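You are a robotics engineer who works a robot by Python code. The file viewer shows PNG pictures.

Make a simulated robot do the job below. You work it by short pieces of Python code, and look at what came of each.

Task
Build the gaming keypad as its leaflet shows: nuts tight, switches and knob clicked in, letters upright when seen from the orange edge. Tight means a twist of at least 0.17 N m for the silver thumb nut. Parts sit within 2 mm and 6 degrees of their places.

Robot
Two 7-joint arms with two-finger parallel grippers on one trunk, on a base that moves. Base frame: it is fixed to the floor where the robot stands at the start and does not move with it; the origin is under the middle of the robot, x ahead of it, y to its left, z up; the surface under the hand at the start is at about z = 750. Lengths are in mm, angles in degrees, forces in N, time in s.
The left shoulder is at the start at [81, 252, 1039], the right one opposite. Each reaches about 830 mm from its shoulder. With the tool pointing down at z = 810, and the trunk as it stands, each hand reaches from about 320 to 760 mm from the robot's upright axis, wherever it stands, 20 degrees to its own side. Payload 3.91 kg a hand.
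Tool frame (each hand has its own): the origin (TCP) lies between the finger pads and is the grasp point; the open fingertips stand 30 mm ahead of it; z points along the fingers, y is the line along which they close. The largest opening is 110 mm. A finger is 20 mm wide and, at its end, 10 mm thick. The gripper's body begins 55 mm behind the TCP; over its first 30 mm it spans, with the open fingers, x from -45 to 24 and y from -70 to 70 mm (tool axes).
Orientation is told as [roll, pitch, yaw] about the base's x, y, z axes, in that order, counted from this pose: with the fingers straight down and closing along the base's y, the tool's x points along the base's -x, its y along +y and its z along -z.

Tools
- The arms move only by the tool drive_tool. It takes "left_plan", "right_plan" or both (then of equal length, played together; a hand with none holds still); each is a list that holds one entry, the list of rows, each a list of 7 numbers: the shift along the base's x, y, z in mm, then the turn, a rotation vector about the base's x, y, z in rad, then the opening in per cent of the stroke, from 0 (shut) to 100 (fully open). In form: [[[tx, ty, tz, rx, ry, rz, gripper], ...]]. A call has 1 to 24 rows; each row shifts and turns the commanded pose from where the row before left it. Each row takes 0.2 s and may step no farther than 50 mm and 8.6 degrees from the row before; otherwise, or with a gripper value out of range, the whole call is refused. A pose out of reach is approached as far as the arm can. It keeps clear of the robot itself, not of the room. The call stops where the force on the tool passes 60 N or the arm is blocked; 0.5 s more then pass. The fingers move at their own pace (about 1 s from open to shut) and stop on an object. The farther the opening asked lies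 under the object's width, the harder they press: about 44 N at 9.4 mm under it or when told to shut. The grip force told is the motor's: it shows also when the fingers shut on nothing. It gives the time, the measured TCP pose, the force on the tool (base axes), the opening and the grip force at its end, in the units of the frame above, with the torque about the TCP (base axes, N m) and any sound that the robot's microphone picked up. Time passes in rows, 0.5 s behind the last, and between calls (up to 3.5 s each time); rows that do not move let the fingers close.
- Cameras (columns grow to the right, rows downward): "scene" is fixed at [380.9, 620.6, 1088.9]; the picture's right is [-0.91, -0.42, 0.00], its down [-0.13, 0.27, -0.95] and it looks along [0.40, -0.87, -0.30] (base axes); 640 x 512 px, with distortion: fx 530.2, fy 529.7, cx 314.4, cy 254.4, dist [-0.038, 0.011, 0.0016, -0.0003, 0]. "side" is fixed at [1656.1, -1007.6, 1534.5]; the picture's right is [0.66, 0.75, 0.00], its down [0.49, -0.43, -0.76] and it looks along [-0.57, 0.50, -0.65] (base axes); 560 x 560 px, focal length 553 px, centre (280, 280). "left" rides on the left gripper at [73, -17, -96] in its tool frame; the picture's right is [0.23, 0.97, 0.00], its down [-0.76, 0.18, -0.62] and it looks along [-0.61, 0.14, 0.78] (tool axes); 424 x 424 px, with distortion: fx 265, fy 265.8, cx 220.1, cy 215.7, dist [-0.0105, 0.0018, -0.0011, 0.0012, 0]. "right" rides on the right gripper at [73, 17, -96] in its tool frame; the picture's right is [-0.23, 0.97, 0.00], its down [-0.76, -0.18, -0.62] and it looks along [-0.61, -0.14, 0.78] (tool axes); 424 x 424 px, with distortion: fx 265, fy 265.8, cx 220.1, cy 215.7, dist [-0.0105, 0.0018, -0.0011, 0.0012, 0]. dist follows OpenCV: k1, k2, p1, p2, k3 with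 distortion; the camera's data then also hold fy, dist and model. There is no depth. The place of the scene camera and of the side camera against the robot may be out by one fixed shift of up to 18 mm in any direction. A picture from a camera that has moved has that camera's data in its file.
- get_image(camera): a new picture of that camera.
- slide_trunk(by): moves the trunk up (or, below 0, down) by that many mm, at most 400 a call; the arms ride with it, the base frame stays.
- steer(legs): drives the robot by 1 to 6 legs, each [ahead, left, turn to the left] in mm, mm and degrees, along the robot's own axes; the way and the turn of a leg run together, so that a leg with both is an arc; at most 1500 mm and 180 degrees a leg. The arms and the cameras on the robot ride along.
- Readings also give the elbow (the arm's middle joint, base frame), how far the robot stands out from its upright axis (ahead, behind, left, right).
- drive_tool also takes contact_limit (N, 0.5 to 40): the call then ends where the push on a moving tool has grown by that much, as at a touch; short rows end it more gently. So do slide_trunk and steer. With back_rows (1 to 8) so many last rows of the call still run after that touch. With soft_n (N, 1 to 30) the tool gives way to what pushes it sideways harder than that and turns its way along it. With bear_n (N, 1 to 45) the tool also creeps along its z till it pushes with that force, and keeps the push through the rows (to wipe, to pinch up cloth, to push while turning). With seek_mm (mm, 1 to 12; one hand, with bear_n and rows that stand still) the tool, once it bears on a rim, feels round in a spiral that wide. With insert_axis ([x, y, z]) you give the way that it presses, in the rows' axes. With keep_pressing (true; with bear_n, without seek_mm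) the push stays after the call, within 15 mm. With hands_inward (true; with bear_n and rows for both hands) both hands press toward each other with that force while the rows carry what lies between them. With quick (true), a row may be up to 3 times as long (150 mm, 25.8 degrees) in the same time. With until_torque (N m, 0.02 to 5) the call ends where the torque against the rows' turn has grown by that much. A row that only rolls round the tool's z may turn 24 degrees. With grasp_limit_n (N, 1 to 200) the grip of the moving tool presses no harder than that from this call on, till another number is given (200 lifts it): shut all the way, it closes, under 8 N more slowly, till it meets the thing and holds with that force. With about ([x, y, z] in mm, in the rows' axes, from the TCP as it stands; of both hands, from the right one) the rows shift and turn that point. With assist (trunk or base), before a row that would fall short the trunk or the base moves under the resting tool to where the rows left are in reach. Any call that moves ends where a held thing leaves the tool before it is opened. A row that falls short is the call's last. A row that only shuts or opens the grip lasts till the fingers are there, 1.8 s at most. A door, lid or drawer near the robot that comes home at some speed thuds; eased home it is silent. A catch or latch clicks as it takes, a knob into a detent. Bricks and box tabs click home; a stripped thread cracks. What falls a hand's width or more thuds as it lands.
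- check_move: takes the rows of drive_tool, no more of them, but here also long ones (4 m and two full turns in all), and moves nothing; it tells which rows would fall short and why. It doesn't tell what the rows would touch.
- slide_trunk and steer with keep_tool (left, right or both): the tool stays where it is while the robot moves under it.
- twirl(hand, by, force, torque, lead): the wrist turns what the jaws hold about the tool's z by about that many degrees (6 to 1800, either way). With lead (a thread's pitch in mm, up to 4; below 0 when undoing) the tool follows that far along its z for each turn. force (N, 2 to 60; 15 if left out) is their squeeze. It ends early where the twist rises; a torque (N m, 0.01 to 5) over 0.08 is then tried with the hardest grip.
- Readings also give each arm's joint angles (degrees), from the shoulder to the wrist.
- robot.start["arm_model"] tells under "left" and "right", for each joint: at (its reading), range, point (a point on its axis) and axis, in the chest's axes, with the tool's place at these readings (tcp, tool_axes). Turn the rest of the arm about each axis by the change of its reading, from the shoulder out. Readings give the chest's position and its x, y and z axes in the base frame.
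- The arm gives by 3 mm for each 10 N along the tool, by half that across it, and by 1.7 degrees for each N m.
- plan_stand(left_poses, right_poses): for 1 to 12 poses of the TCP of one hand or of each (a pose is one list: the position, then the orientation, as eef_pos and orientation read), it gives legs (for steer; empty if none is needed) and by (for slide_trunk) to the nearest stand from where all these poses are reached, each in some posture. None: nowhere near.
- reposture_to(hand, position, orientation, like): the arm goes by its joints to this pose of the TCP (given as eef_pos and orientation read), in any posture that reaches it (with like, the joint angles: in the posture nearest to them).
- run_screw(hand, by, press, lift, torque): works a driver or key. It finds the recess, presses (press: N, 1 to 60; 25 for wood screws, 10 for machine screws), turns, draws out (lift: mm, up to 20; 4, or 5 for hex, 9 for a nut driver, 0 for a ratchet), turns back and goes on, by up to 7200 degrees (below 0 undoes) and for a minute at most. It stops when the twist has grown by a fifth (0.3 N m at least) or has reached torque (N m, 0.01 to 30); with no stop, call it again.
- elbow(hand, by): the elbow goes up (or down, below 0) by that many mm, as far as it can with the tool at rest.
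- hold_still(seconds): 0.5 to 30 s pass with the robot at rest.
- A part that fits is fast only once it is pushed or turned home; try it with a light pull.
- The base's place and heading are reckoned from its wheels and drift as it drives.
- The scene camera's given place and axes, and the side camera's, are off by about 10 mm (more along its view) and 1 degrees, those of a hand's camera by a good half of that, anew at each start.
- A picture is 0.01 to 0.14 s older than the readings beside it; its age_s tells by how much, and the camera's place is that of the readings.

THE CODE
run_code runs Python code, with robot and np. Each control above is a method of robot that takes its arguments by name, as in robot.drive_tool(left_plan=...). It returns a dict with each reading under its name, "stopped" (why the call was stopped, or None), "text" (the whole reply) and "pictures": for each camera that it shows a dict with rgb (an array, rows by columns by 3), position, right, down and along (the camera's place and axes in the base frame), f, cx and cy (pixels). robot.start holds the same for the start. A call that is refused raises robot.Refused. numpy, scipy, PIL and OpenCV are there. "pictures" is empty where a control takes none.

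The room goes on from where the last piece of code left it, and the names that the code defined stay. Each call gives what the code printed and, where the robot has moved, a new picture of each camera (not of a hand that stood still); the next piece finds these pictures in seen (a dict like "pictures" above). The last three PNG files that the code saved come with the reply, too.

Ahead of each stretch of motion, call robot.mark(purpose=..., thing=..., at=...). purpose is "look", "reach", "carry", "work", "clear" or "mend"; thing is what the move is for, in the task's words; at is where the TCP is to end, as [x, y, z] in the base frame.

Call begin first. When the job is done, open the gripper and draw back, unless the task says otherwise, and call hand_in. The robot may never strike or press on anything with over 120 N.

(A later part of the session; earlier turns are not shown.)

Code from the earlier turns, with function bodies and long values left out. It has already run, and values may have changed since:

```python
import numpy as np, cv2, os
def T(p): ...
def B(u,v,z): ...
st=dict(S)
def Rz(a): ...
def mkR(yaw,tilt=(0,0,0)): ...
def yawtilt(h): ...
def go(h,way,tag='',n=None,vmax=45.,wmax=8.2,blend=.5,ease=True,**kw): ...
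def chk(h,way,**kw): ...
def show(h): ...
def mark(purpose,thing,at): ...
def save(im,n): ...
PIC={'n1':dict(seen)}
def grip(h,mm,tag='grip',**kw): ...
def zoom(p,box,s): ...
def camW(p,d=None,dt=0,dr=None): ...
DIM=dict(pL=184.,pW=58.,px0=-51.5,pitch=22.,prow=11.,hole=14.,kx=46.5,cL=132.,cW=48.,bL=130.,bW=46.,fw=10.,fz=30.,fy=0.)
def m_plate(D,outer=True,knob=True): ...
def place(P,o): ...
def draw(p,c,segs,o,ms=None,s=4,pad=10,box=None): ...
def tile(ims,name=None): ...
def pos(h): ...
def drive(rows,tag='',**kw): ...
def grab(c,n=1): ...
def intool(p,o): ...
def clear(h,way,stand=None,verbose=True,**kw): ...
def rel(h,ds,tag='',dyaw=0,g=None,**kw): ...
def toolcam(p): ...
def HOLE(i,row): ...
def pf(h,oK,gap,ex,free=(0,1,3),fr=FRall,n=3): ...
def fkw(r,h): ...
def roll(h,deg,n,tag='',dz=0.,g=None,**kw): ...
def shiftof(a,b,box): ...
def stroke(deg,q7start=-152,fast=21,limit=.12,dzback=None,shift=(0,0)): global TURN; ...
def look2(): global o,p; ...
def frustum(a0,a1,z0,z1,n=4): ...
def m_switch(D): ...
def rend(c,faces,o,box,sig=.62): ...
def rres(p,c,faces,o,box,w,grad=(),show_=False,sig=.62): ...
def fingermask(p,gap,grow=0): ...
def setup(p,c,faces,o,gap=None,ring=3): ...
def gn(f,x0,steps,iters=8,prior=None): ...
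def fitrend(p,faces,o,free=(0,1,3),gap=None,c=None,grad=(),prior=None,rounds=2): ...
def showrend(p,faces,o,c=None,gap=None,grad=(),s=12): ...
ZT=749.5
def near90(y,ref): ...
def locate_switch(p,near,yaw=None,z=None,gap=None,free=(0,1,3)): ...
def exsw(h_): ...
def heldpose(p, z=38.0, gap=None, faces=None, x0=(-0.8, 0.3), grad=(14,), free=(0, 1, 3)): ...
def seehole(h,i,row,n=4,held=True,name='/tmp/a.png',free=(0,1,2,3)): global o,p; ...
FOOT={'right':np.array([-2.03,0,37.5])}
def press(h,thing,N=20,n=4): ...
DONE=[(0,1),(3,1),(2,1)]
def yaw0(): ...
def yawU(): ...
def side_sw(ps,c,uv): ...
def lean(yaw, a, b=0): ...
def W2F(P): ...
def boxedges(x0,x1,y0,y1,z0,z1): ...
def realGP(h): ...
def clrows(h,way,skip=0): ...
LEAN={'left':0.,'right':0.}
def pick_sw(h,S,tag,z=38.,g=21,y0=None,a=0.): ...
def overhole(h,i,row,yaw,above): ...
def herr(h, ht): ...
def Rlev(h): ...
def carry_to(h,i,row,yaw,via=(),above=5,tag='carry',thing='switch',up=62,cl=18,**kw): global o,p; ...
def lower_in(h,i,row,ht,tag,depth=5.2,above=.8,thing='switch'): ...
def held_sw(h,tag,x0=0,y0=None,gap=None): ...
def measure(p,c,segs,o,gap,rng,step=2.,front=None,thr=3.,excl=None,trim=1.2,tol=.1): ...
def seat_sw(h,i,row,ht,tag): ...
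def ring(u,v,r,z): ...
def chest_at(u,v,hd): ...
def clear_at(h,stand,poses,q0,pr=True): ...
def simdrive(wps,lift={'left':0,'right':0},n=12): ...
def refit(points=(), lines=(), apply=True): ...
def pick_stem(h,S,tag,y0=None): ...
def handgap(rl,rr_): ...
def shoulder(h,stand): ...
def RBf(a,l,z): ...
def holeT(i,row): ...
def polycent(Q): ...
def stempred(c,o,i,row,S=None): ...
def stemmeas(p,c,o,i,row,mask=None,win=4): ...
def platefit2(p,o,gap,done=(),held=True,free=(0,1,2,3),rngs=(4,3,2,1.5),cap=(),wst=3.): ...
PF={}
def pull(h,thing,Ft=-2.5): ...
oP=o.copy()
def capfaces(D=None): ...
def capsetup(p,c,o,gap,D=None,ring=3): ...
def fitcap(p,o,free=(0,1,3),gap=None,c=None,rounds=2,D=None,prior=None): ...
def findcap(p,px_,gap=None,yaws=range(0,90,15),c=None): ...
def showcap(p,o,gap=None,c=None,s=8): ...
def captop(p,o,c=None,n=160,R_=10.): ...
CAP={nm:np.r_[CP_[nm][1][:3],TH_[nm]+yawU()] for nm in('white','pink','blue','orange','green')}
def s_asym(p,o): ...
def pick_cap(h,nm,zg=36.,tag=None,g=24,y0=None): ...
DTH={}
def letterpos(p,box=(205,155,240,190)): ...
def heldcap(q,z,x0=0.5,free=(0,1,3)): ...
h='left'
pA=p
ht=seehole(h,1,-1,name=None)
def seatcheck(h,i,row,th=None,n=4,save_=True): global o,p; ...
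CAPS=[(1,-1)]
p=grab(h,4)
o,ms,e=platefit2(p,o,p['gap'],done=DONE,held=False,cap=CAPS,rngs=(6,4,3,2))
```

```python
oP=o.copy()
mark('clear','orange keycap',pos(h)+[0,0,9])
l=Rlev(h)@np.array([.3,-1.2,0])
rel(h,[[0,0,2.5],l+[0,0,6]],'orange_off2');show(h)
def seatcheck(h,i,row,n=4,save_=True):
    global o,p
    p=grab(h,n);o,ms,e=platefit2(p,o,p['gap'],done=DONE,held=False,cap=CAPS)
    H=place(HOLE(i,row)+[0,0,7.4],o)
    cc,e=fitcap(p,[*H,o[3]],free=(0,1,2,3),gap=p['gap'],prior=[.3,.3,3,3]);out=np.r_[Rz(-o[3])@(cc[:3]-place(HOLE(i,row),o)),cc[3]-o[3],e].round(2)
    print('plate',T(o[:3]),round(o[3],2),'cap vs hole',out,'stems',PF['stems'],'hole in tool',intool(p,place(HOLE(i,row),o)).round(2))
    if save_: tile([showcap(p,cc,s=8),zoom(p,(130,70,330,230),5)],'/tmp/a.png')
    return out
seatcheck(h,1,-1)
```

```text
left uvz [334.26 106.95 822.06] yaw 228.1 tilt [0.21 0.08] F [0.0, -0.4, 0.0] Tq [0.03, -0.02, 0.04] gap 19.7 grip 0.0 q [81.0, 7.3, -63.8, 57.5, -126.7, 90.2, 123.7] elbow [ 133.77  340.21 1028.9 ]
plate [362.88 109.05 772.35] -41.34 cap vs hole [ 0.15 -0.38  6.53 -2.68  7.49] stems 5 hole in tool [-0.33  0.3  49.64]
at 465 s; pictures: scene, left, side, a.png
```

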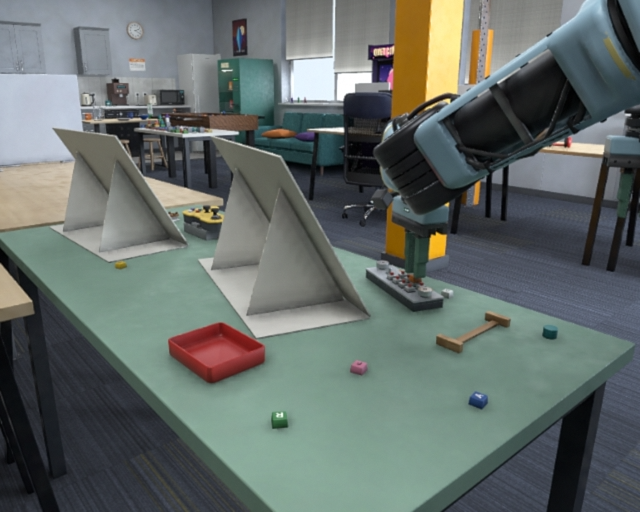

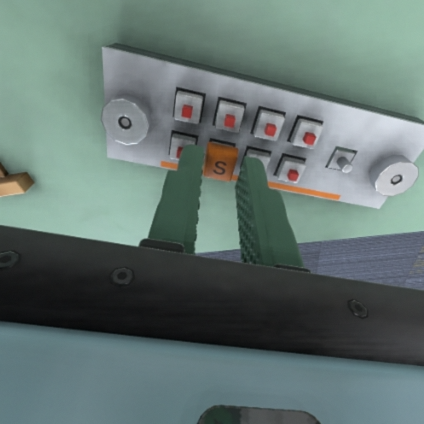

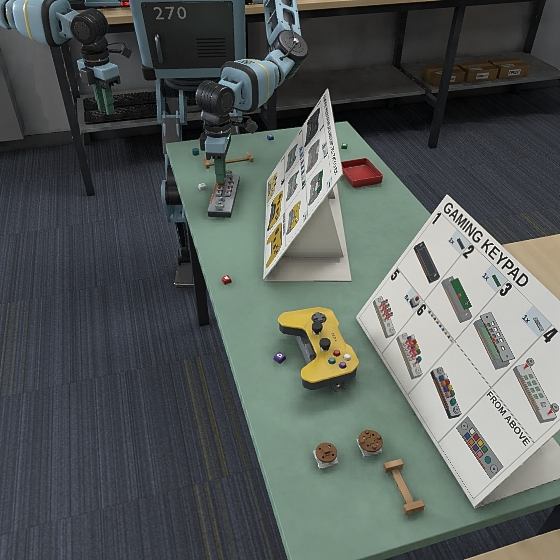

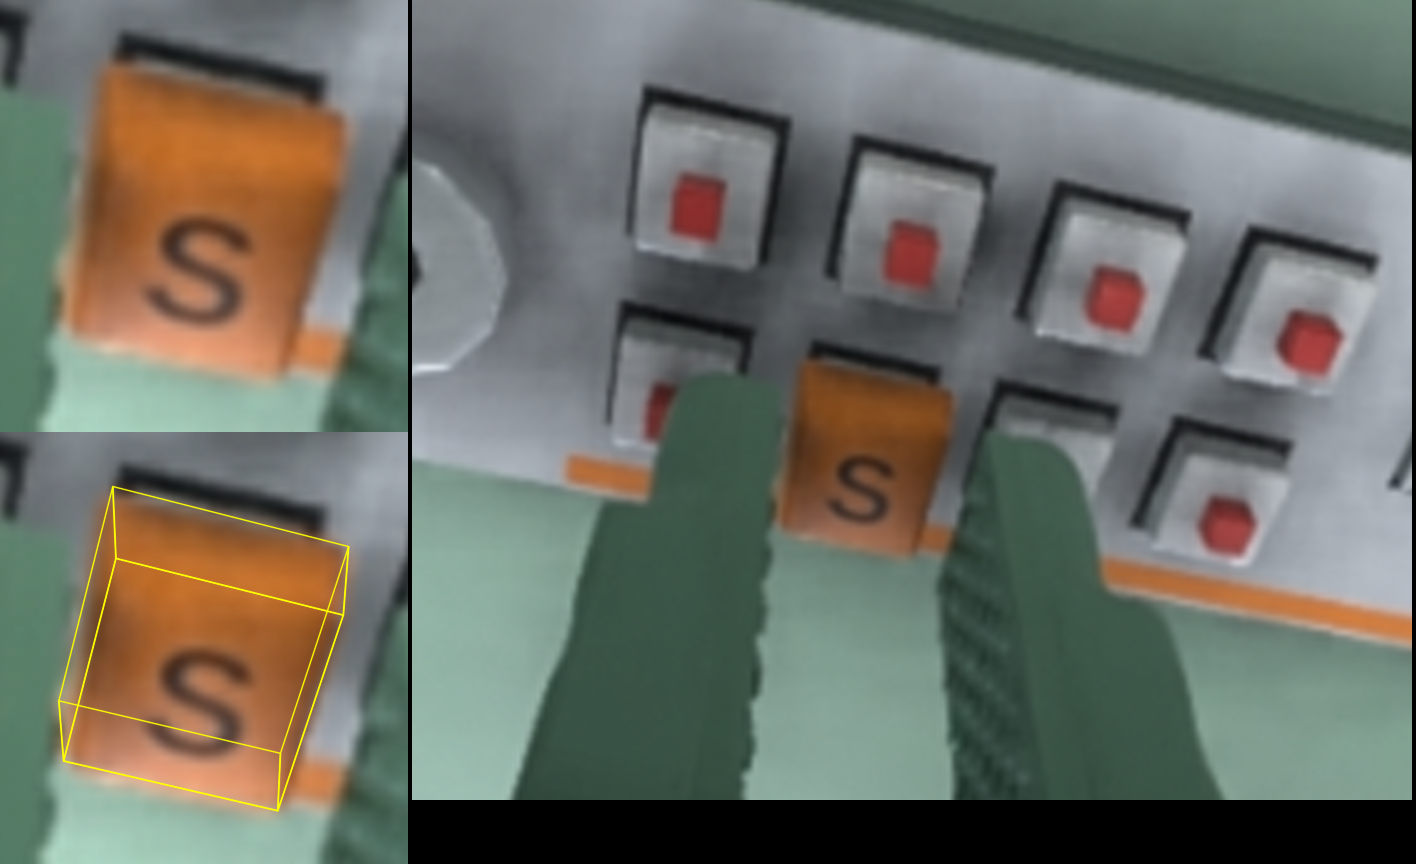

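```python
mark('work','orange keycap',pos(h)+[0,0,-3])
grip(h,3);show(h)
r=rel(h,[[0,0,-1.2]]*4,'orange_touch',contact_limit=3);show(h)
ht=seehole(h,1,-1,name=None,held=False)
sn=press(h,'orange keycap',N=15,n=3);print(sn)
ht=seehole(h,1,-1,name=None,held=False)
save(zoom(p,(150,90,310,220),6),'/tmp/a.png')
```

```text
left uvz [334.04 106.97 821.88] yaw 228.1 tilt [0.21 0.08] F [-0.1, -0.3, 0.1] Tq [0.0, -0.03, 0.01] gap 1.9 grip 0.1 q [81.0, 7.3, -63.8, 57.4, -126.7, 90.2, 123.7] elbow [ 133.77  340.21 1028.9 ]
STOPPED: stopped in row 4 (left hand): the force on the tool changed by as much as was asked; the commanded pose now lies on the row's line, as far along as the tool got
left uvz [334.49 107.61 819.39] yaw 228.1 tilt [0.21 0.08] F [-1.1, 0.3, 1.1] Tq [0.0, -0.02, 0.02] gap 1.9 grip 0.0 q [80.9, 7.2, -63.8, 57.2, -126.8, 90.0, 123.6] elbow [ 134.49  338.67 1026.7 ]
plate [362.82 109.51 771.58] yaw -41.42 e 0.16 52 hole in tool [-0.28  0.19 48.14] dyaw 0.48
left uvz [334.49 107.61 819.2 ] yaw 228.0 tilt [-0.07 -0.07] F [0.0, 2.2, 16.7] Tq [0.08, -0.01, -0.02] gap 1.9 grip 0.1 q [80.9, 7.1, -63.9, 56.9, -126.9, 89.7, 123.4] elbow [ 134.47  338.44 1029.9 ]
False
plate [363.12 108.7  771.33] yaw -41.45 e 0.18 53 hole in tool [-0.33 -0.09 48.04] dyaw 0.55
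at 468 s; pictures: scene, left, side, a.png
```

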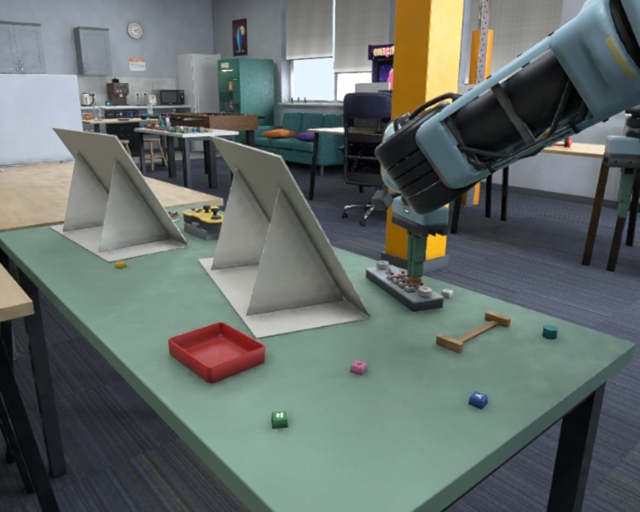

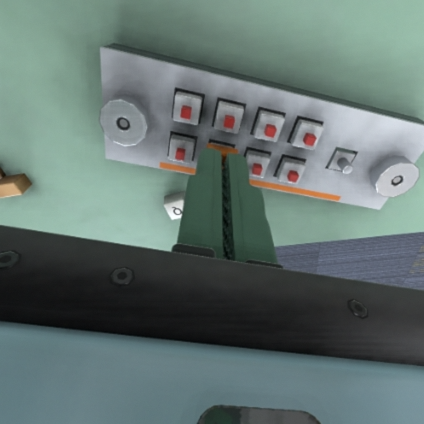

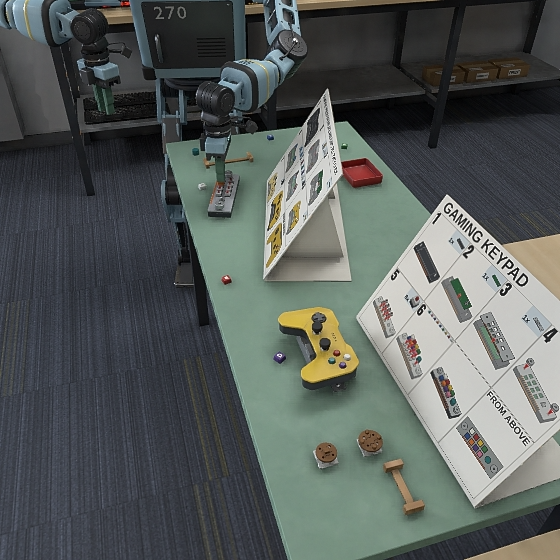

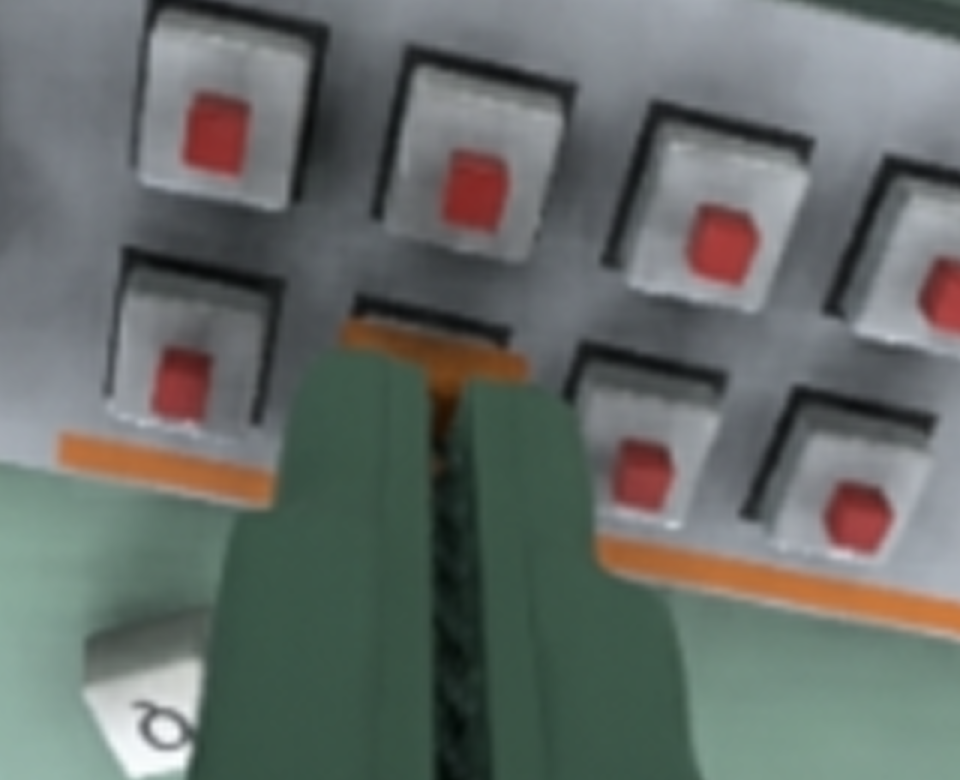

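```python
oP=o.copy();oP[:3]=B(363.0,109.1,771.6);oP[3]=-41.42
CAPZ=(6,18.5)
def goto_cap(h,nm,yaw,via,z=64,up=42,g=24,cl=40,off=(0,0),**kw):
    C=CAP[nm];y=near90(C[3],yaw)
    w=([dict(d=[0,0,up],r=30)] if up else [])+list(via)+[dict(p=np.r_[C[:2],ZT+z+18]+Rz(yawU())@[*off,0],yaw=y,tilt=[0,0,0],g=g,r=18),dict(p=np.r_[C[:2],ZT+z])]
    b=clear(h,w);t=chk(h,w);print(t);assert 'every row' in t and min(v[0] for v in b.values())>cl
    mark('reach',nm+' keycap',np.r_[C[:2],ZT+37]);go(h,w,nm+'_pre',**kw);show(h)
    q=grab(h,6);PIC[nm+'_pre']=q;c=camW(q)
    cands=[fitcap(q,C+[dx,dy,0,0],gap=q['gap']) for dx,dy in((0,0),)]
    C,e=min(cands,key=lambda x:x[1]);print(T(C[:3]),'table theta %.1f'%(C[3]-yawU()),'e %.1f'%e,intool(q,C).round(2));CAP[nm]=C
    tile([showcap(q,C),captop(q,C,n=400,R_=9),cv2.resize(q['rgb'],None,fx=1.5,fy=1.5)],'/tmp/a.png')
goto_cap('left','blue',100+yawU(),[dict(p=B(200,210,858),yaw=150,g=18,r=100)],off=(14,-8))
```

```text
left clearance {'upper': (162, 1), 'elbow': (153, 1), 'fore': (114, 3), 'wrist': (134, 8), 'body': (95, 6), 'fing': (100, 6)} of 21 ik err 0.0 q [72.0, 59.0, -89.0, 137.0, -128.0, 83.0, 11.0] elbow [  39.  619. 1061.]
every row is in reach
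left uvz [ 57.16 315.51 805.25] yaw 78.3 tilt [-0.16 -0.27] F [0.1, 0.1, -0.5] Tq [0.04, -0.01, -0.03] gap 24.9 grip 0.1 q [70.8, 59.1, -90.0, 136.4, -130.3, 81.9, 11.2] elbow [  36.01  617.76 1057.3 ]
[ 58.34 315.81 749.5 ] table theta -80.2 e 4.3 [ 0.36 -0.68 55.57]
at 473 s; pictures: scene, left, side, a.png
```

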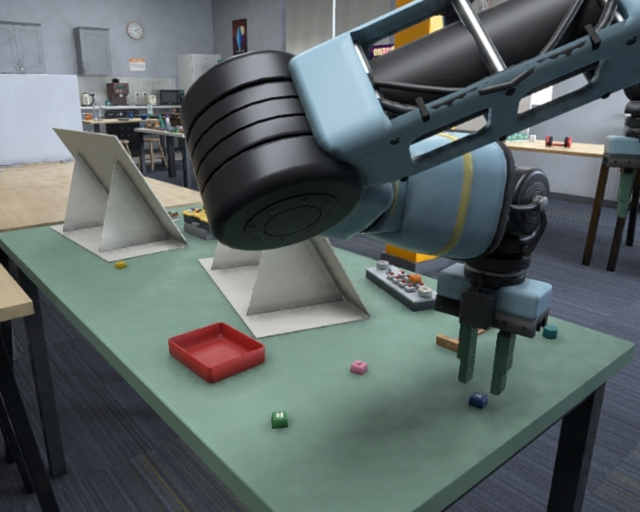

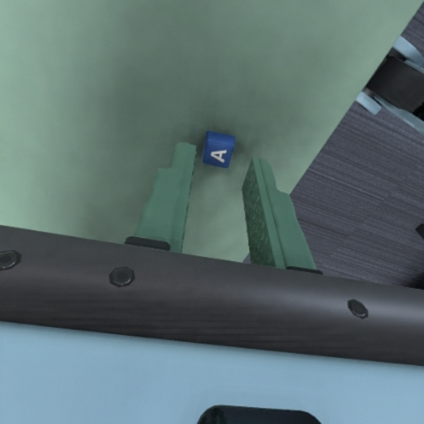

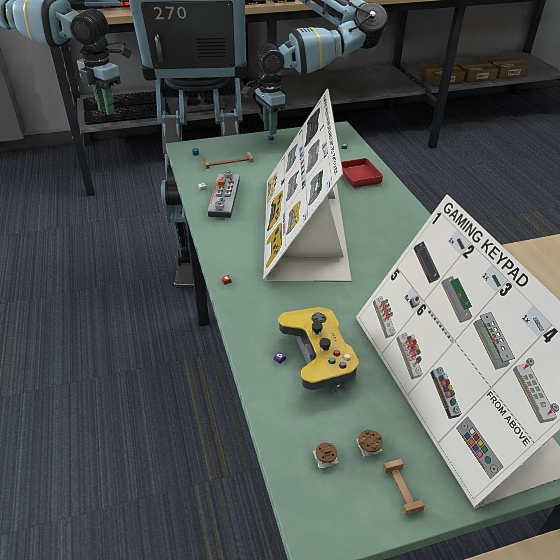

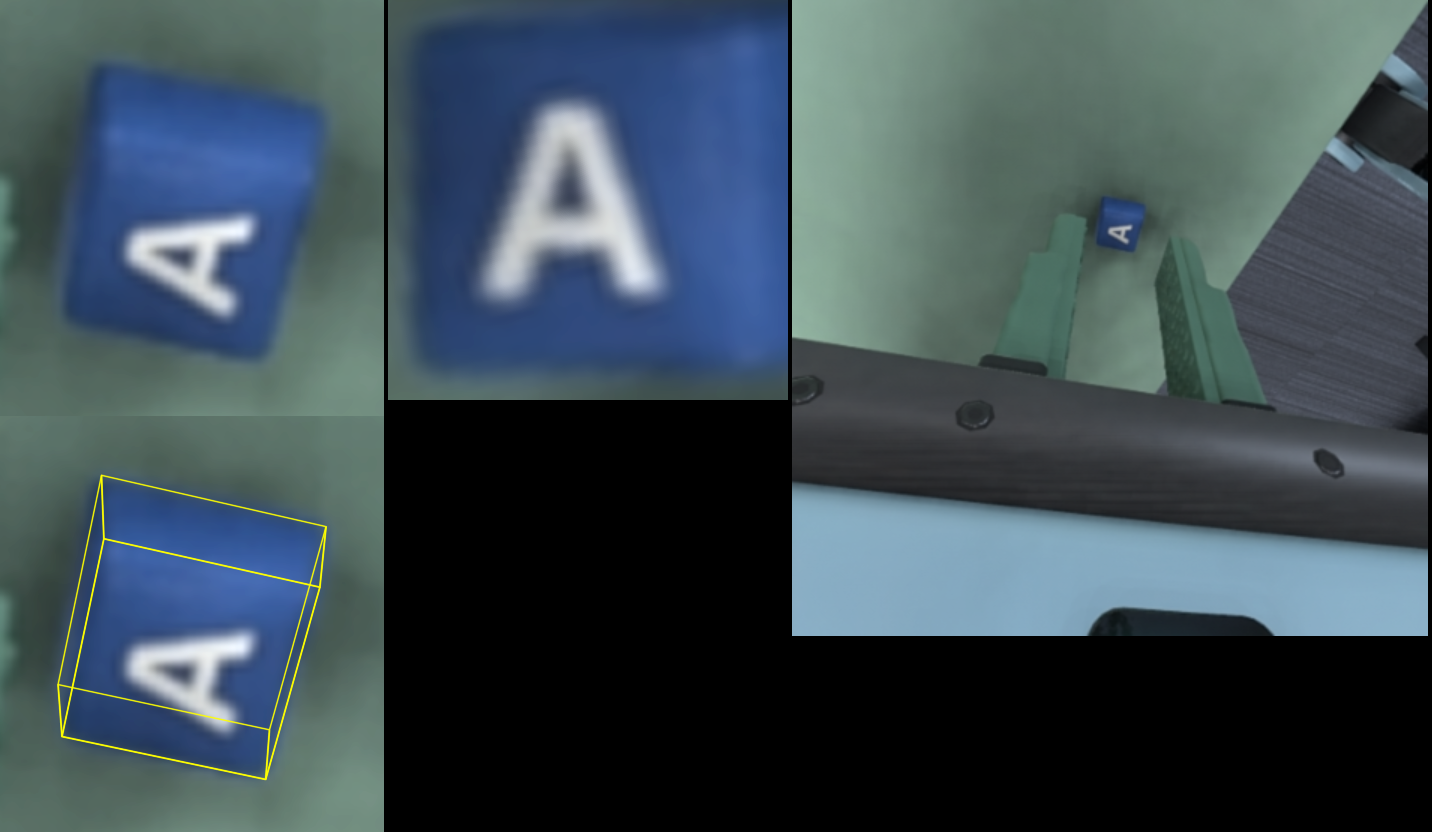

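```python
def pick_cap(h,nm,zg=37.,tag=None,y0=None,N=8):
    tag=nm if tag is None else tag;C=CAP[nm];y0={'left':.45,'right':0.}[h] if y0 is None else y0
    yaw=near90(C[3],yawtilt(h)[0]);R=mkR(yaw);G=np.r_[C[:2],ZT+zg]-R@[0,y0,0]
    mark('reach',nm+' keycap',G)
    go(h,[dict(p=G+[0,0,10],yaw=yaw,tilt=[0,0,0],r=5),dict(p=G)],tag+'_down',vmax=12,grasp_limit_n=N)
    q=grab(h,4);PIC[tag+'_open']=q;Cb,e=fitcap(q,C,gap=q['gap']);it=intool(q,Cb)
    Cz,e=fitcap(q,Cb,gap=q['gap'],free=(0,1,2,3));print('in tool',it.round(2),'free z',intool(q,Cz).round(2),'dyaw %.1f'%(near90(Cb[3],yaw)-yawtilt(h)[0]),'F',st[h+'_force'])
    if abs(it[1]-y0)>2.8 or abs(it[0])>3 or st[h+'_force'][2]>3 or it[2]>zg+1.3: print('NOT CLOSING');return None
    grip(h,0);show(h)
    q=grab(h,4);PIC[tag+'_held']=q
    FOOT[h]=np.array([it[0],y0,it[2]+.3]);LEAN[h]=0.;DTH[h]=np.round((C[3]-yaw)/90)*90
    print('held',heldcap(q,FOOT[h][2],it[0])[0].round(2));return FOOT[h]
f_=pick_cap('left','blue',zg=37.2);print(f_,DTH)
if f_ is not None:
    mark('carry','blue keycap',pos(h)+[0,0,5]);rel(h,[[0,0,5.]],'blue_lift');show(h)
    q=grab(h,4);print(heldcap(q,FOOT[h][2],FOOT[h][0])[0].round(2))
    tile([zoom(x,(185,125,265,195),6) for x in(PIC['blue_open'],PIC['blue_held'],q)],'/tmp/a.png')
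```

```text
in tool [ 0.29  0.83 37.2 ] free z [-0.2   1.03 38.22] dyaw -0.3 F [-0.2, -0.2, 0.0]
left uvz [ 58.51 316.16 787.2 ] yaw 77.8 tilt [0.12 0.08] F [0.0, -0.2, 2.5] Tq [-0.01, -0.01, 0.06] gap 15.4 grip 9.9 q [69.3, 58.2, -90.7, 133.4, -131.4, 79.9, 9.6] elbow [  38.29  615.56 1050.4 ]
held [ 0.28  0.12 37.5   0.81]
[ 0.29  0.45 37.5 ] {'left': np.float64(-180.0)}
STOPPED: stopped in row 1 (left hand): the held thing left the tool; the commanded pose is now the measured one
left uvz [ 58.81 315.96 792.7 ] yaw 77.8 tilt [0.12 0.08] F [0.0, -0.8, -0.5] Tq [0.02, -0.01, -0.03] gap 0.0 grip 24.9 q [69.7, 58.4, -90.3, 134.1, -130.9, 80.4, 9.8] elbow [  37.83  616.45 1053.3 ]
[  0.4   -0.85  37.5  -10.06]
at 477 s; pictures: scene, left, side, a.png
```

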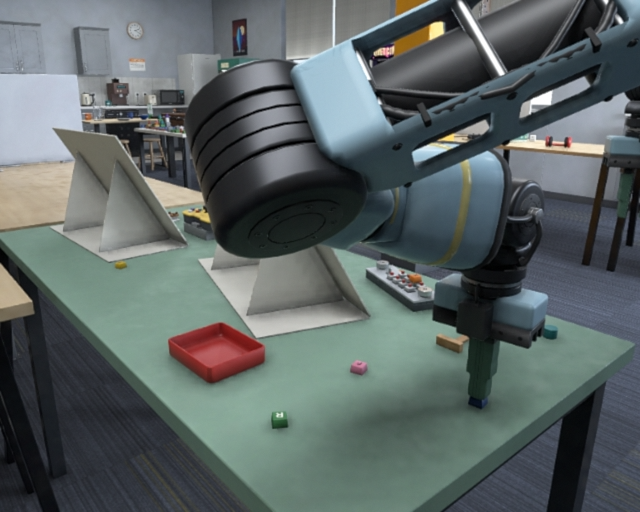

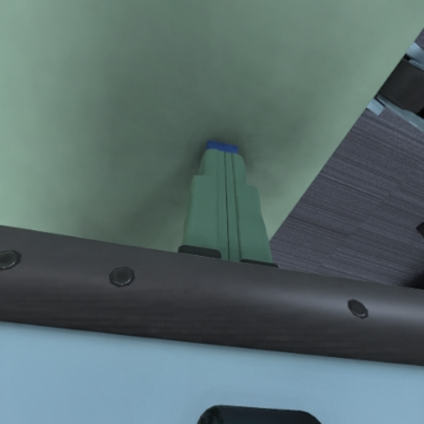

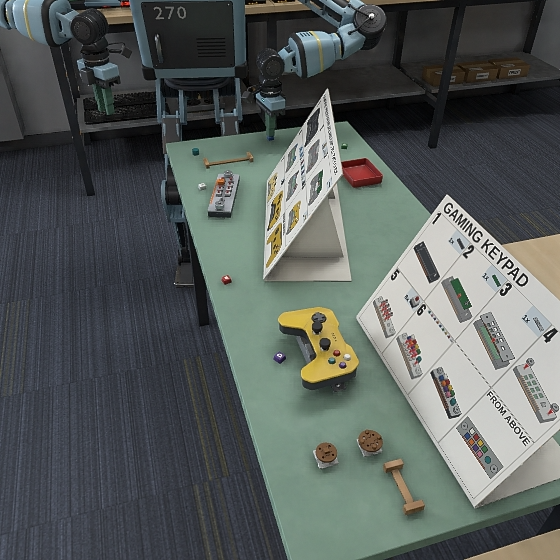

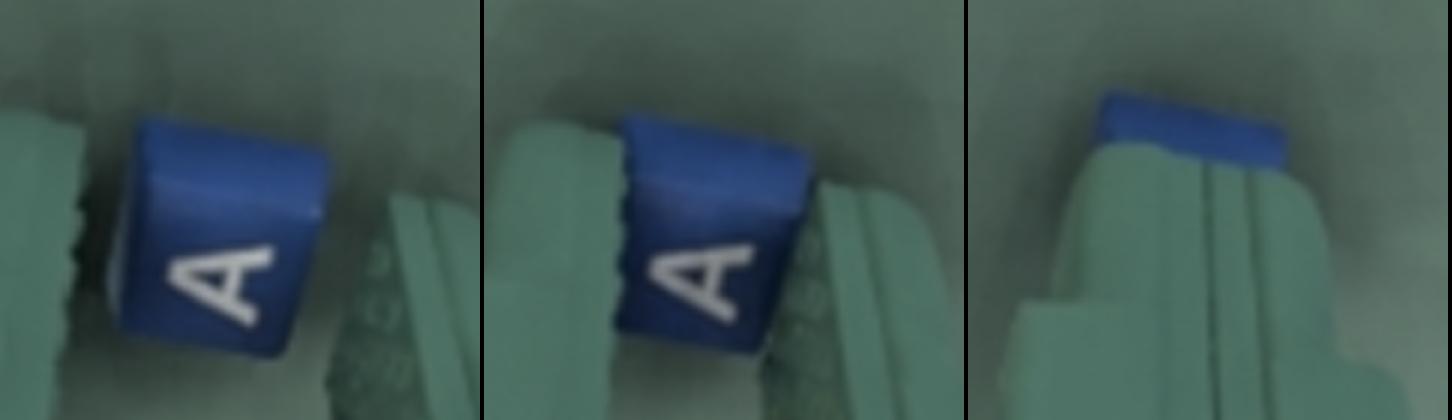

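```python
mark('mend','blue keycap',np.r_[CAP['blue'][:2],ZT+35])
drive({h:[[0,0,1.,0,0,0,23/1.1],[0,0,0,0,0,0,23/1.1]]},'reopen');show(h)
q=grab(h,4);C,e=fitcap(q,CAP['blue'],gap=q['gap']);print(T(C[:3]),C[3]-yawU(),e,intool(q,C));CAP['blue']=C
assert st['left_finger_gap']>21.5
def pick_cap(h,nm,zg=35.,tag=None,y0=None,N=8,purpose='reach'):
    tag=nm if tag is None else tag;C=CAP[nm];y0={'left':.45,'right':0.}[h] if y0 is None else y0
    yaw=near90(C[3],yawtilt(h)[0]);R=mkR(yaw);G=np.r_[C[:2],ZT+zg]-R@[0,y0,0]
    mark(purpose,nm+' keycap',G);up=min(10,pos(h)[2]-G[2]-2)
    go(h,[dict(p=G+[0,0,up],yaw=yaw,tilt=[0,0,0],r=4),dict(p=G)],tag+'_down',vmax=12,grasp_limit_n=N)
    q=grab(h,4);PIC[tag+'_open']=q;Cb,e=fitcap(q,C,gap=q['gap']);it=intool(q,Cb)
    Cz,e=fitcap(q,Cb,gap=q['gap'],free=(0,1,2,3));print('in tool',it.round(2),'free z',intool(q,Cz).round(2),'dyaw %.1f'%(near90(Cb[3],yaw)-yawtilt(h)[0]),'F',st[h+'_force'])
    if abs(it[1]-y0)>2.4 or abs(it[0])>3 or st[h+'_force'][2]>3 or it[2]>zg+1.3: print('NOT CLOSING');return None
    grip(h,0);show(h)
    q=grab(h,4);PIC[tag+'_held']=q
    FOOT[h]=np.array([it[0],y0,it[2]]);LEAN[h]=0.;DTH[h]=np.round((C[3]-yaw)/90)*90
    print('held',heldcap(q,FOOT[h][2],it[0])[0].round(2));return FOOT[h]
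def testlift(h,nm,dz=2.5):
    mark('carry',nm+' keycap',pos(h)+[0,0,dz]);rel(h,[[0,0,dz]],nm+'_lift');show(h)
    q=grab(h,4);PIC[nm+'_up']=q
    tile([zoom(x,(185,125,265,205),6) for x in(PIC[nm+'_open'],PIC[nm+'_held'],q)],'/tmp/a.png')
    print('shift in picture',capshift(PIC[nm+'_held'],q).round(2))
def capshift(a,b):
    y0,y1,x0,x1=(156,184,211,232) if a['hand']=='left' else (176,200,214,234)
    f_=lambda q:cv2.resize(q['rgb'].astype(np.float32).mean(2),None,fx=5,fy=5,interpolation=cv2.INTER_CUBIC)
    A,B_=f_(a),f_(b);r=cv2.matchTemplate(B_[(y0-7)*5:(y1+7)*5,(x0-3)*5:(x1+3)*5],A[y0*5:y1*5,x0*5:x1*5],cv2.TM_CCOEFF_NORMED)
    j,i=np.unravel_index(r.argmax(),r.shape);return np.array([i/5-3,j/5-7,r.max()])
f_=pick_cap('left','blue',zg=34.8,purpose='mend');print(f_,DTH)
if f_ is not None: testlift('left','blue')
```

```text
left uvz [ 58.82 316.03 793.64] yaw 77.8 tilt [0.12 0.08] F [0.6, -0.2, 0.0] Tq [-0.01, 0.0, 0.02] gap 23.0 grip 0.0 q [69.7, 58.5, -90.3, 134.3, -130.7, 80.5, 9.8] elbow [  36.6   616.82 1054.2 ]
[ 58.31 316.16 749.5 ] -80.59064359148374 6.311058916413854 [-0.2   0.3  44.28]
in tool [ 0.17  1.5  34.26] free z [-0.62  2.07 35.58] dyaw -0.9 F [-0.2, 0.5, 0.6]
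left uvz [ 59.55 316.52 783.6 ] yaw 77.3 tilt [0.12 0.08] F [0.8, 0.9, 1.4] Tq [0.01, -0.02, 0.0] gap 16.4 grip 10.7 q [68.9, 58.1, -90.7, 132.8, -131.8, 79.4, 8.9] elbow [  36.06  615.74 1048.8 ]
held [ 0.21 -0.58 34.26 -0.64]
[ 0.17  0.45 34.26] {'left': np.float64(-180.0)}
left uvz [ 59.67 316.65 786.02] yaw 77.3 tilt [0.12 0.08] F [0.6, 0.7, -0.7] Tq [0.03, -0.02, -0.01] gap 16.3 grip 10.9 q [69.0, 58.2, -90.6, 133.1, -131.6, 79.7, 9.0] elbow [  36.66  617.48 1050.3 ]
shift in picture [0.   0.   0.99]
at 479 s; pictures: scene, left, side, a.png
```

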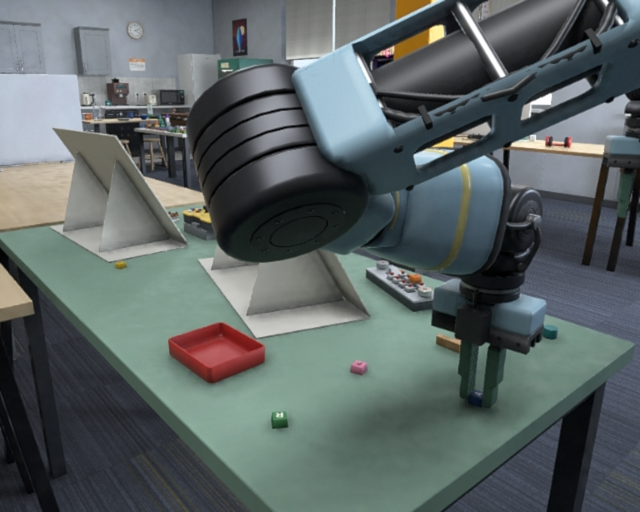

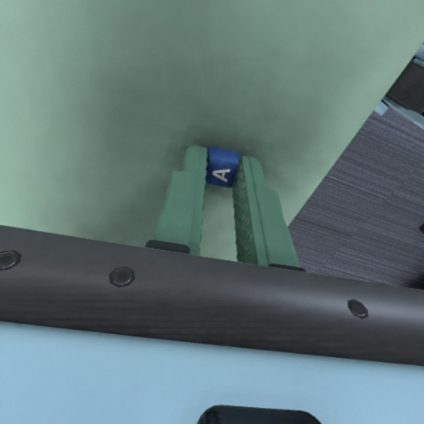

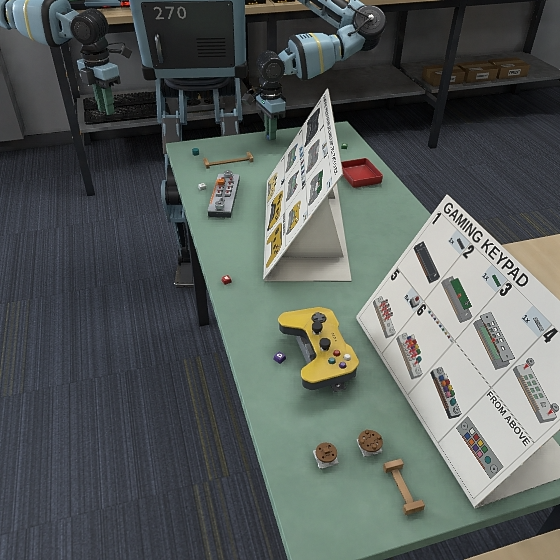

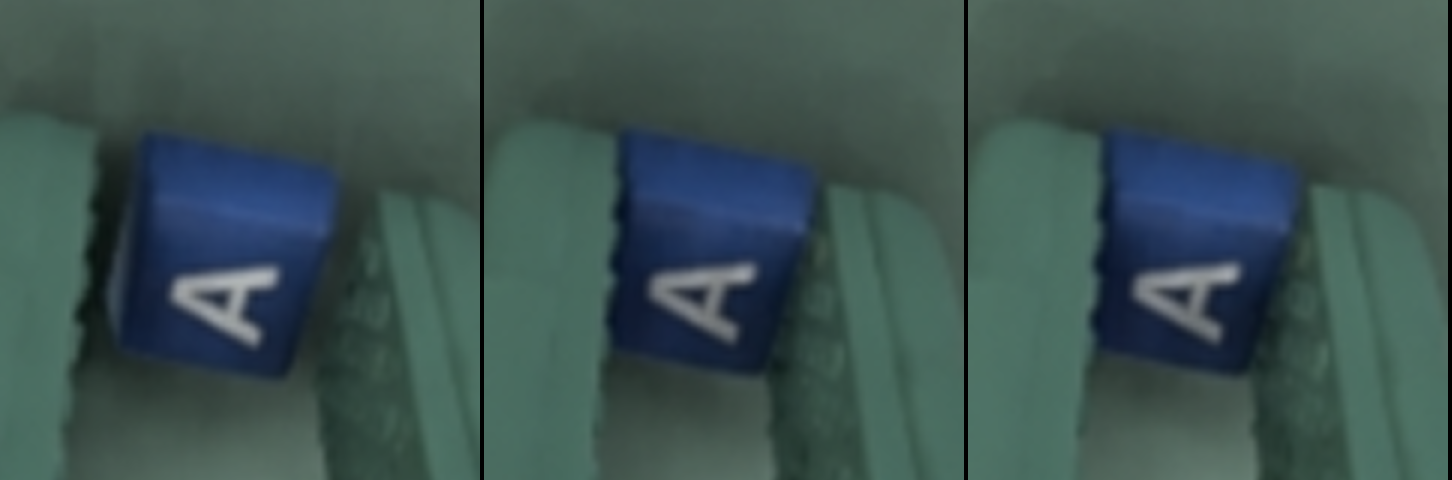

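```python
def capyaw(h,ref): 
    y=oP[3]-DTH[h];return y+360*np.round((ref-y)/360)
yp=capyaw(h,138);print(yp)
ht=carry_to(h,0,-1,yp,up=28,via=[dict(p=B(110,275,845),r=50)],above=19,tag='blue_over',thing='blue keycap',cl=40)
print(PF['stems'],PF['sd'],capshift(PIC['blue_held'],p))
```

```text
138.57999999999998
left clearance {'upper': (157, 10), 'elbow': (148, 10), 'fore': (114, 11), 'wrist': (135, 6), 'body': (100, 7), 'fing': (106, 7)} of 12 ik err 0.0 q [85.0, 13.0, -75.0, 66.0, -117.0, 87.0, 42.0] elbow [ 144.  371. 1045.]
every row is in reach
left uvz [312.63 116.17 824.81] yaw 139.1 tilt [ 0.09 -0.21] F [0.4, -0.4, 0.0] Tq [0.02, 0.01, 0.03] gap 16.3 grip 10.3 q [84.5, 13.2, -74.6, 66.8, -117.6, 87.3, 42.3] elbow [ 144.32  372.45 1042.5 ]
plate [362.09 108.88 771.7 ] yaw -41.43 e 0.11 53 hole in tool [ 0.44  2.24 52.32] dyaw -0.53
err [ 0.28  1.79 18.06]
4 [0.03 0.04 0.14 0.04] [0.   0.   0.98]
at 482 s; pictures: scene, left, side, a.png
```

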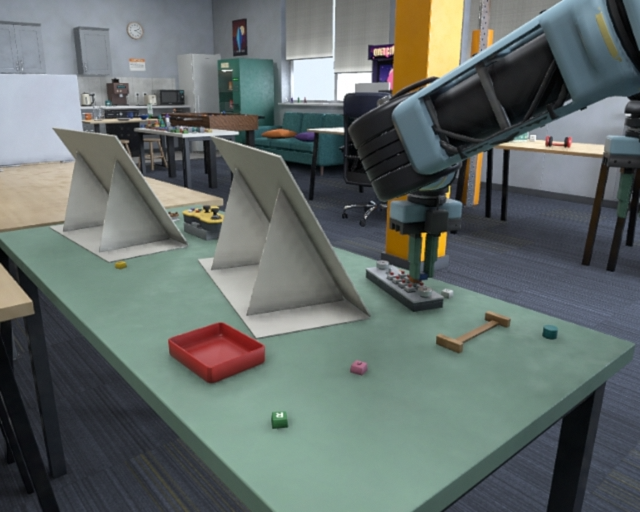

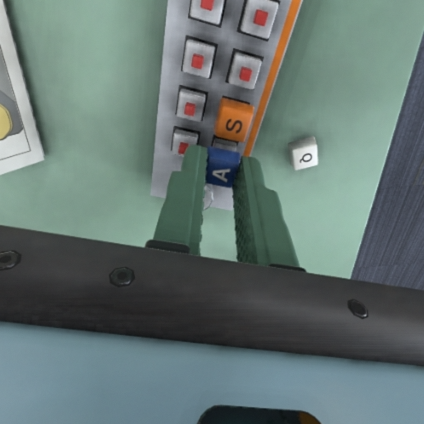

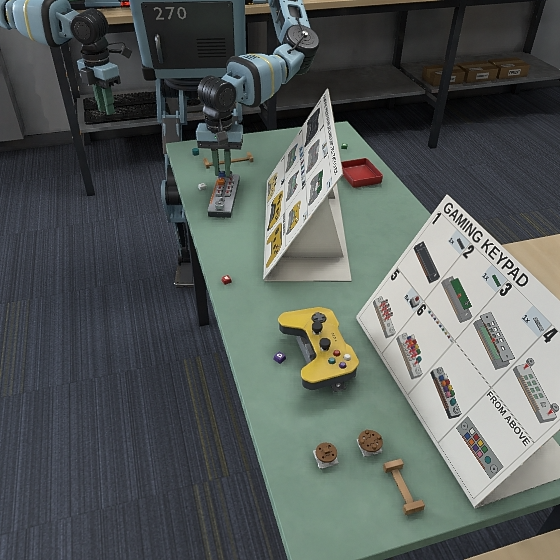

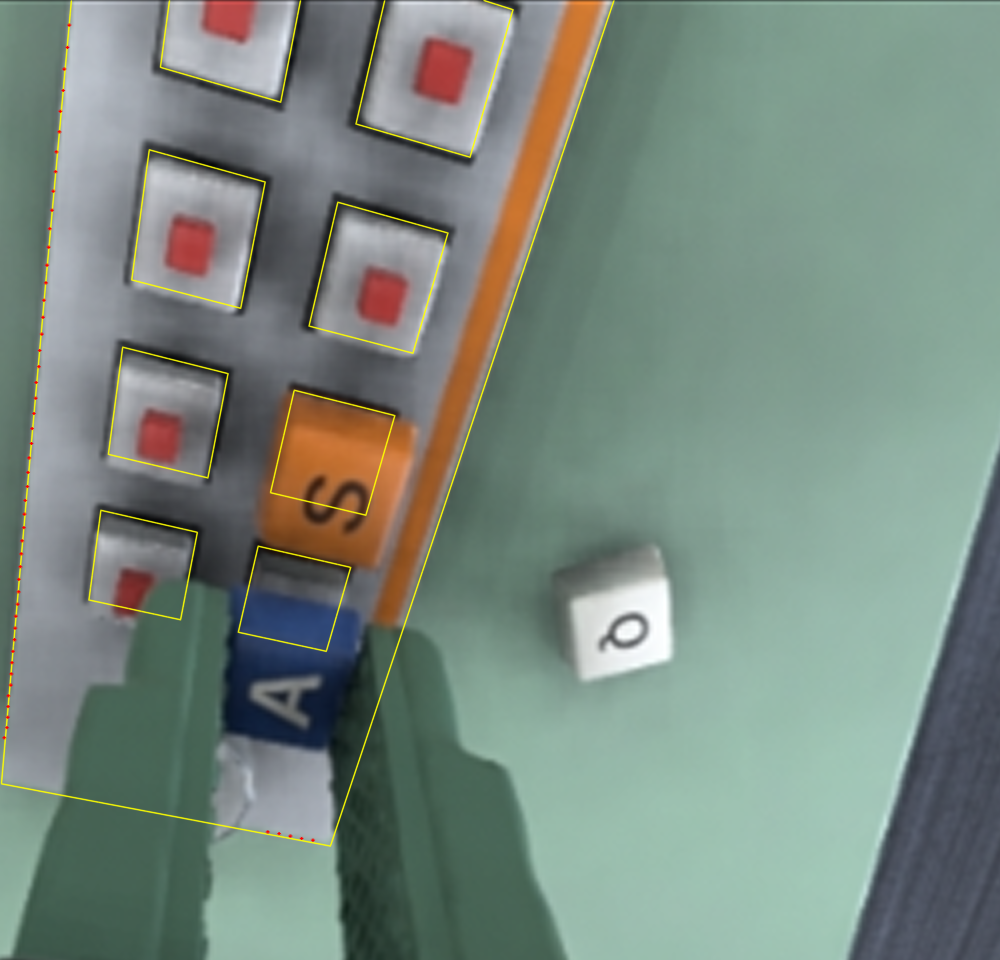

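```python
def lower_cap(h,i,row,nm,ht,zrel,z1=13.8,tol=1.0):
    e=herr(h,ht);dy=((o[3]-yawtilt(h)[0]+45)%90)-45
    mark('carry',nm+' keycap',pos(h)+Rlev(h)@(e-[0,0,zrel]))
    m=np.r_[e[:2]*(.85 if np.linalg.norm(e[:2])>1.5 else .7),e[2]-z1]
    rel(h,[Rlev(h)@m*f for f in(.6,.4)],nm+'_low',dyaw=dy if abs(dy)>.7 else 0)
    ht=seehole(h,i,row,name=None);e=herr(h,ht);print('err',e.round(2),PF['stems'],PF['sd'].round(2))
    if np.linalg.norm(e[:2])>1.6: print('too far off');return ht
    l=Rlev(h)@np.r_[e[:2]*.7,0];dz=e[2]-zrel;n=max(1,int(np.ceil((dz-.5)/1.4)))
    rel(h,[l+[0,0,-.5]]+[[0,0,-(dz-.5)/n]]*n,nm+'_in',contact_limit=2.5);show(h)
    ht=seehole(h,i,row,name=None);print('err',herr(h,ht).round(2),'cap shift',capshift(PIC[nm+'_held'],p).round(2));return ht
def release_cap(h,i,row,nm,ht,g=20.,ztip=22.5):
    dz=ztip-(ht[2]-30)
    mark('clear',nm+' keycap',pos(h)+[0,0,dz])
    grip(h,g);rel(h,[[0,0,dz*.45],[0,0,dz*.55]],nm+'_off');show(h)
    if (i,row) not in CAPS:CAPS.append((i,row))
    return seatcheck(h,i,row)
def press_cap(h,i,row,nm,N=15):
    ht=intool(p,place(HOLE(i,row),o));l=Rlev(h)@np.r_[ht[:2]-[0,{'left':.45,'right':0}[h]],0];dz=ht[2]-30-18.05
    mark('work',nm+' keycap',pos(h)+l+[0,0,-dz])
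    drive({h:[[*map(float,l*.7),0,0,0,3/1.1],[0,0,0,0,0,0,3/1.1],[0,0,float(-max(dz-1.5,0)),0,0,0,3/1.1]]},nm+'_shut')
    sn=press(h,nm+' keycap',N=N,n=4)
    ht=seehole(h,i,row,name=None,held=False);print('cap top above plate %.2f'%(ht[2]-30),'snap',sn);return ht[2]-30
ht=lower_cap(h,0,-1,'blue',ht,8.7)
if herr(h,ht)[2]<10.3: release_cap(h,0,-1,'blue',ht)
```

```text
plate [362.8  108.72 771.57] yaw -41.44 e 0.11 58 hole in tool [ 0.25  0.13 48.27] dyaw -0.44
err [ 0.09 -0.32 14.01] 4 [0.03 0.04 0.13 0.04]
left uvz [313.13 113.6  816.98] yaw 139.0 tilt [ 0.01 -0.14] F [-0.8, 0.4, 1.5] Tq [0.01, 0.02, -0.03] gap 16.3 grip 11.0 q [84.0, 12.6, -74.9, 65.8, -118.1, 86.4, 42.0] elbow [ 140.69  367.01 1039.3 ]
plate [363.15 108.25 771.82] yaw -41.47 e 0.10 58 hole in tool [ 0.29  0.12 44.44] dyaw -0.47
err [ 0.13 -0.33 10.18] cap shift [0.   0.   0.98]
left uvz [313.22 113.73 823.61] yaw 139.0 tilt [ 0.01 -0.14] F [-0.2, -0.2, 1.1] Tq [0.03, -0.01, -0.01] gap 19.5 grip 0.0 q [84.4, 13.0, -74.7, 66.7, -117.7, 87.2, 42.4] elbow [ 144.08  369.02 1041.4 ]
plate [363.32 108.03 771.79] -41.51 cap vs hole [-0.4   0.02  6.13 -0.11  7.92] stems 4 hole in tool [ 0.5   0.57 51.62]
at 485 s; pictures: scene, left, side, a.png
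```

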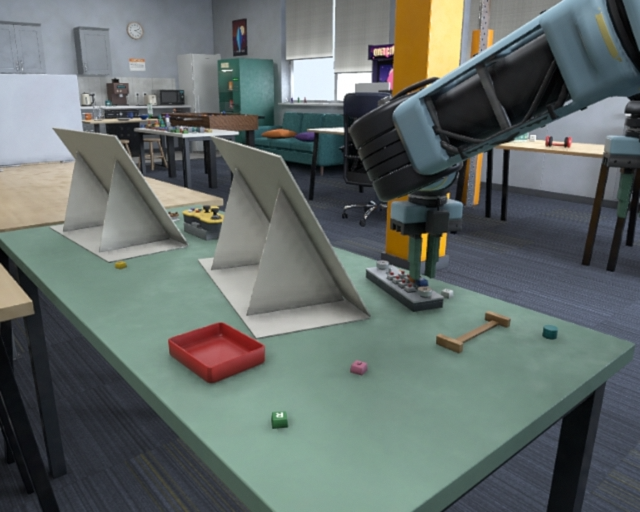

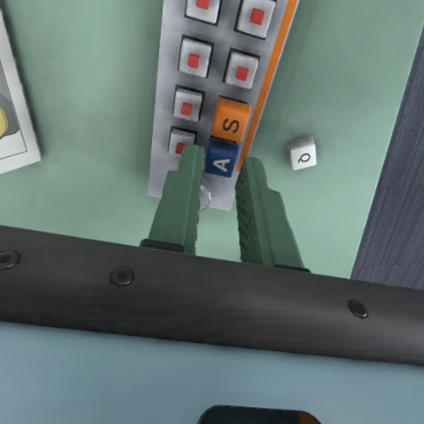

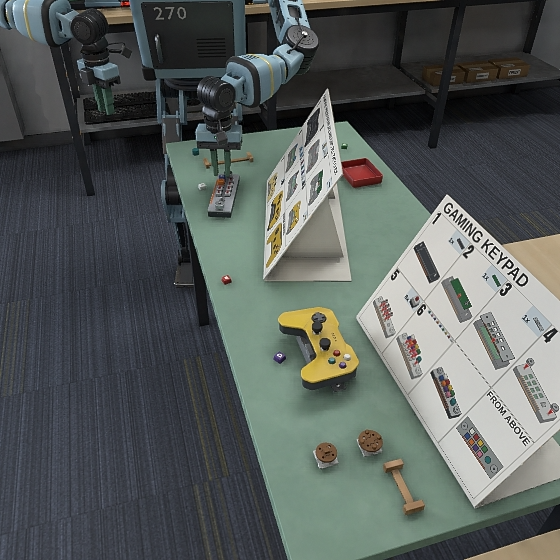

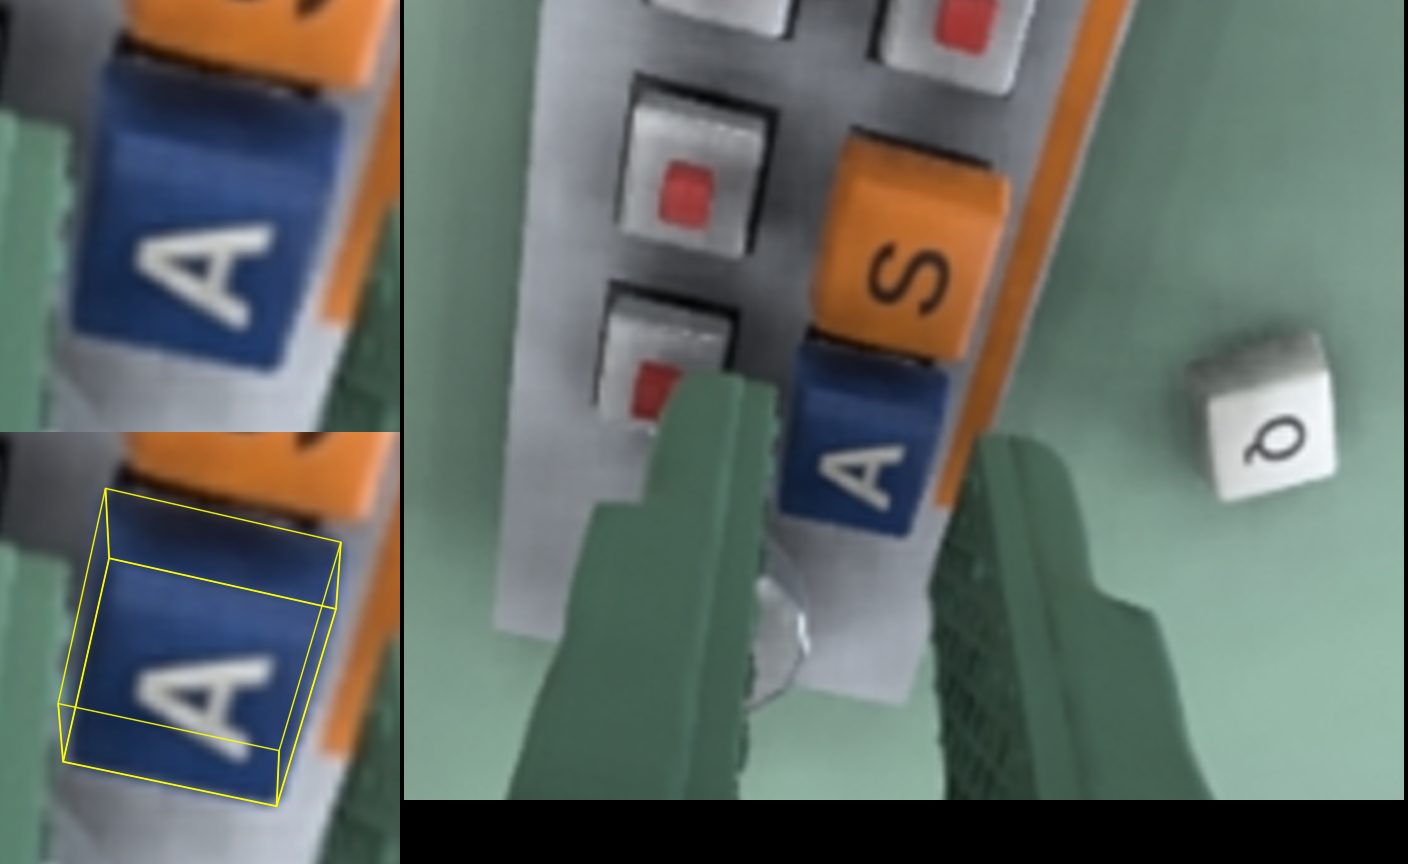

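```python
pB=p
press_cap(h,0,-1,'blue');oP=o.copy();oP[2]=771.6
print(st['left_mean force'])
q=PIC['blue_over'];Cw,e=fitcap(q,CAP['white']);print(T(Cw[:3]),Cw[3]-yawU(),e);CAP['white']=Cw
```

```text
left uvz [314.5  113.39 819.11] yaw 138.8 tilt [-0.05 -0.36] F [-0.8, 2.2, 16.6] Tq [0.12, 0.01, 0.06] gap 1.8 grip 0.1 q [84.3, 12.4, -74.8, 65.4, -117.9, 86.5, 41.8] elbow [ 143.38  365.93 1041.9 ]
plate [363.42 107.66 771.01] yaw -41.58 e 0.14 60 hole in tool [-1.25  0.38 47.98] dyaw -0.38
cap top above plate 17.98 snap False
[-0.39, 1.91, 12.99]
[295.76  60.74 749.5 ] 189.74645166950685 5.227647387952879
at 488 s; pictures: scene, left, side
```

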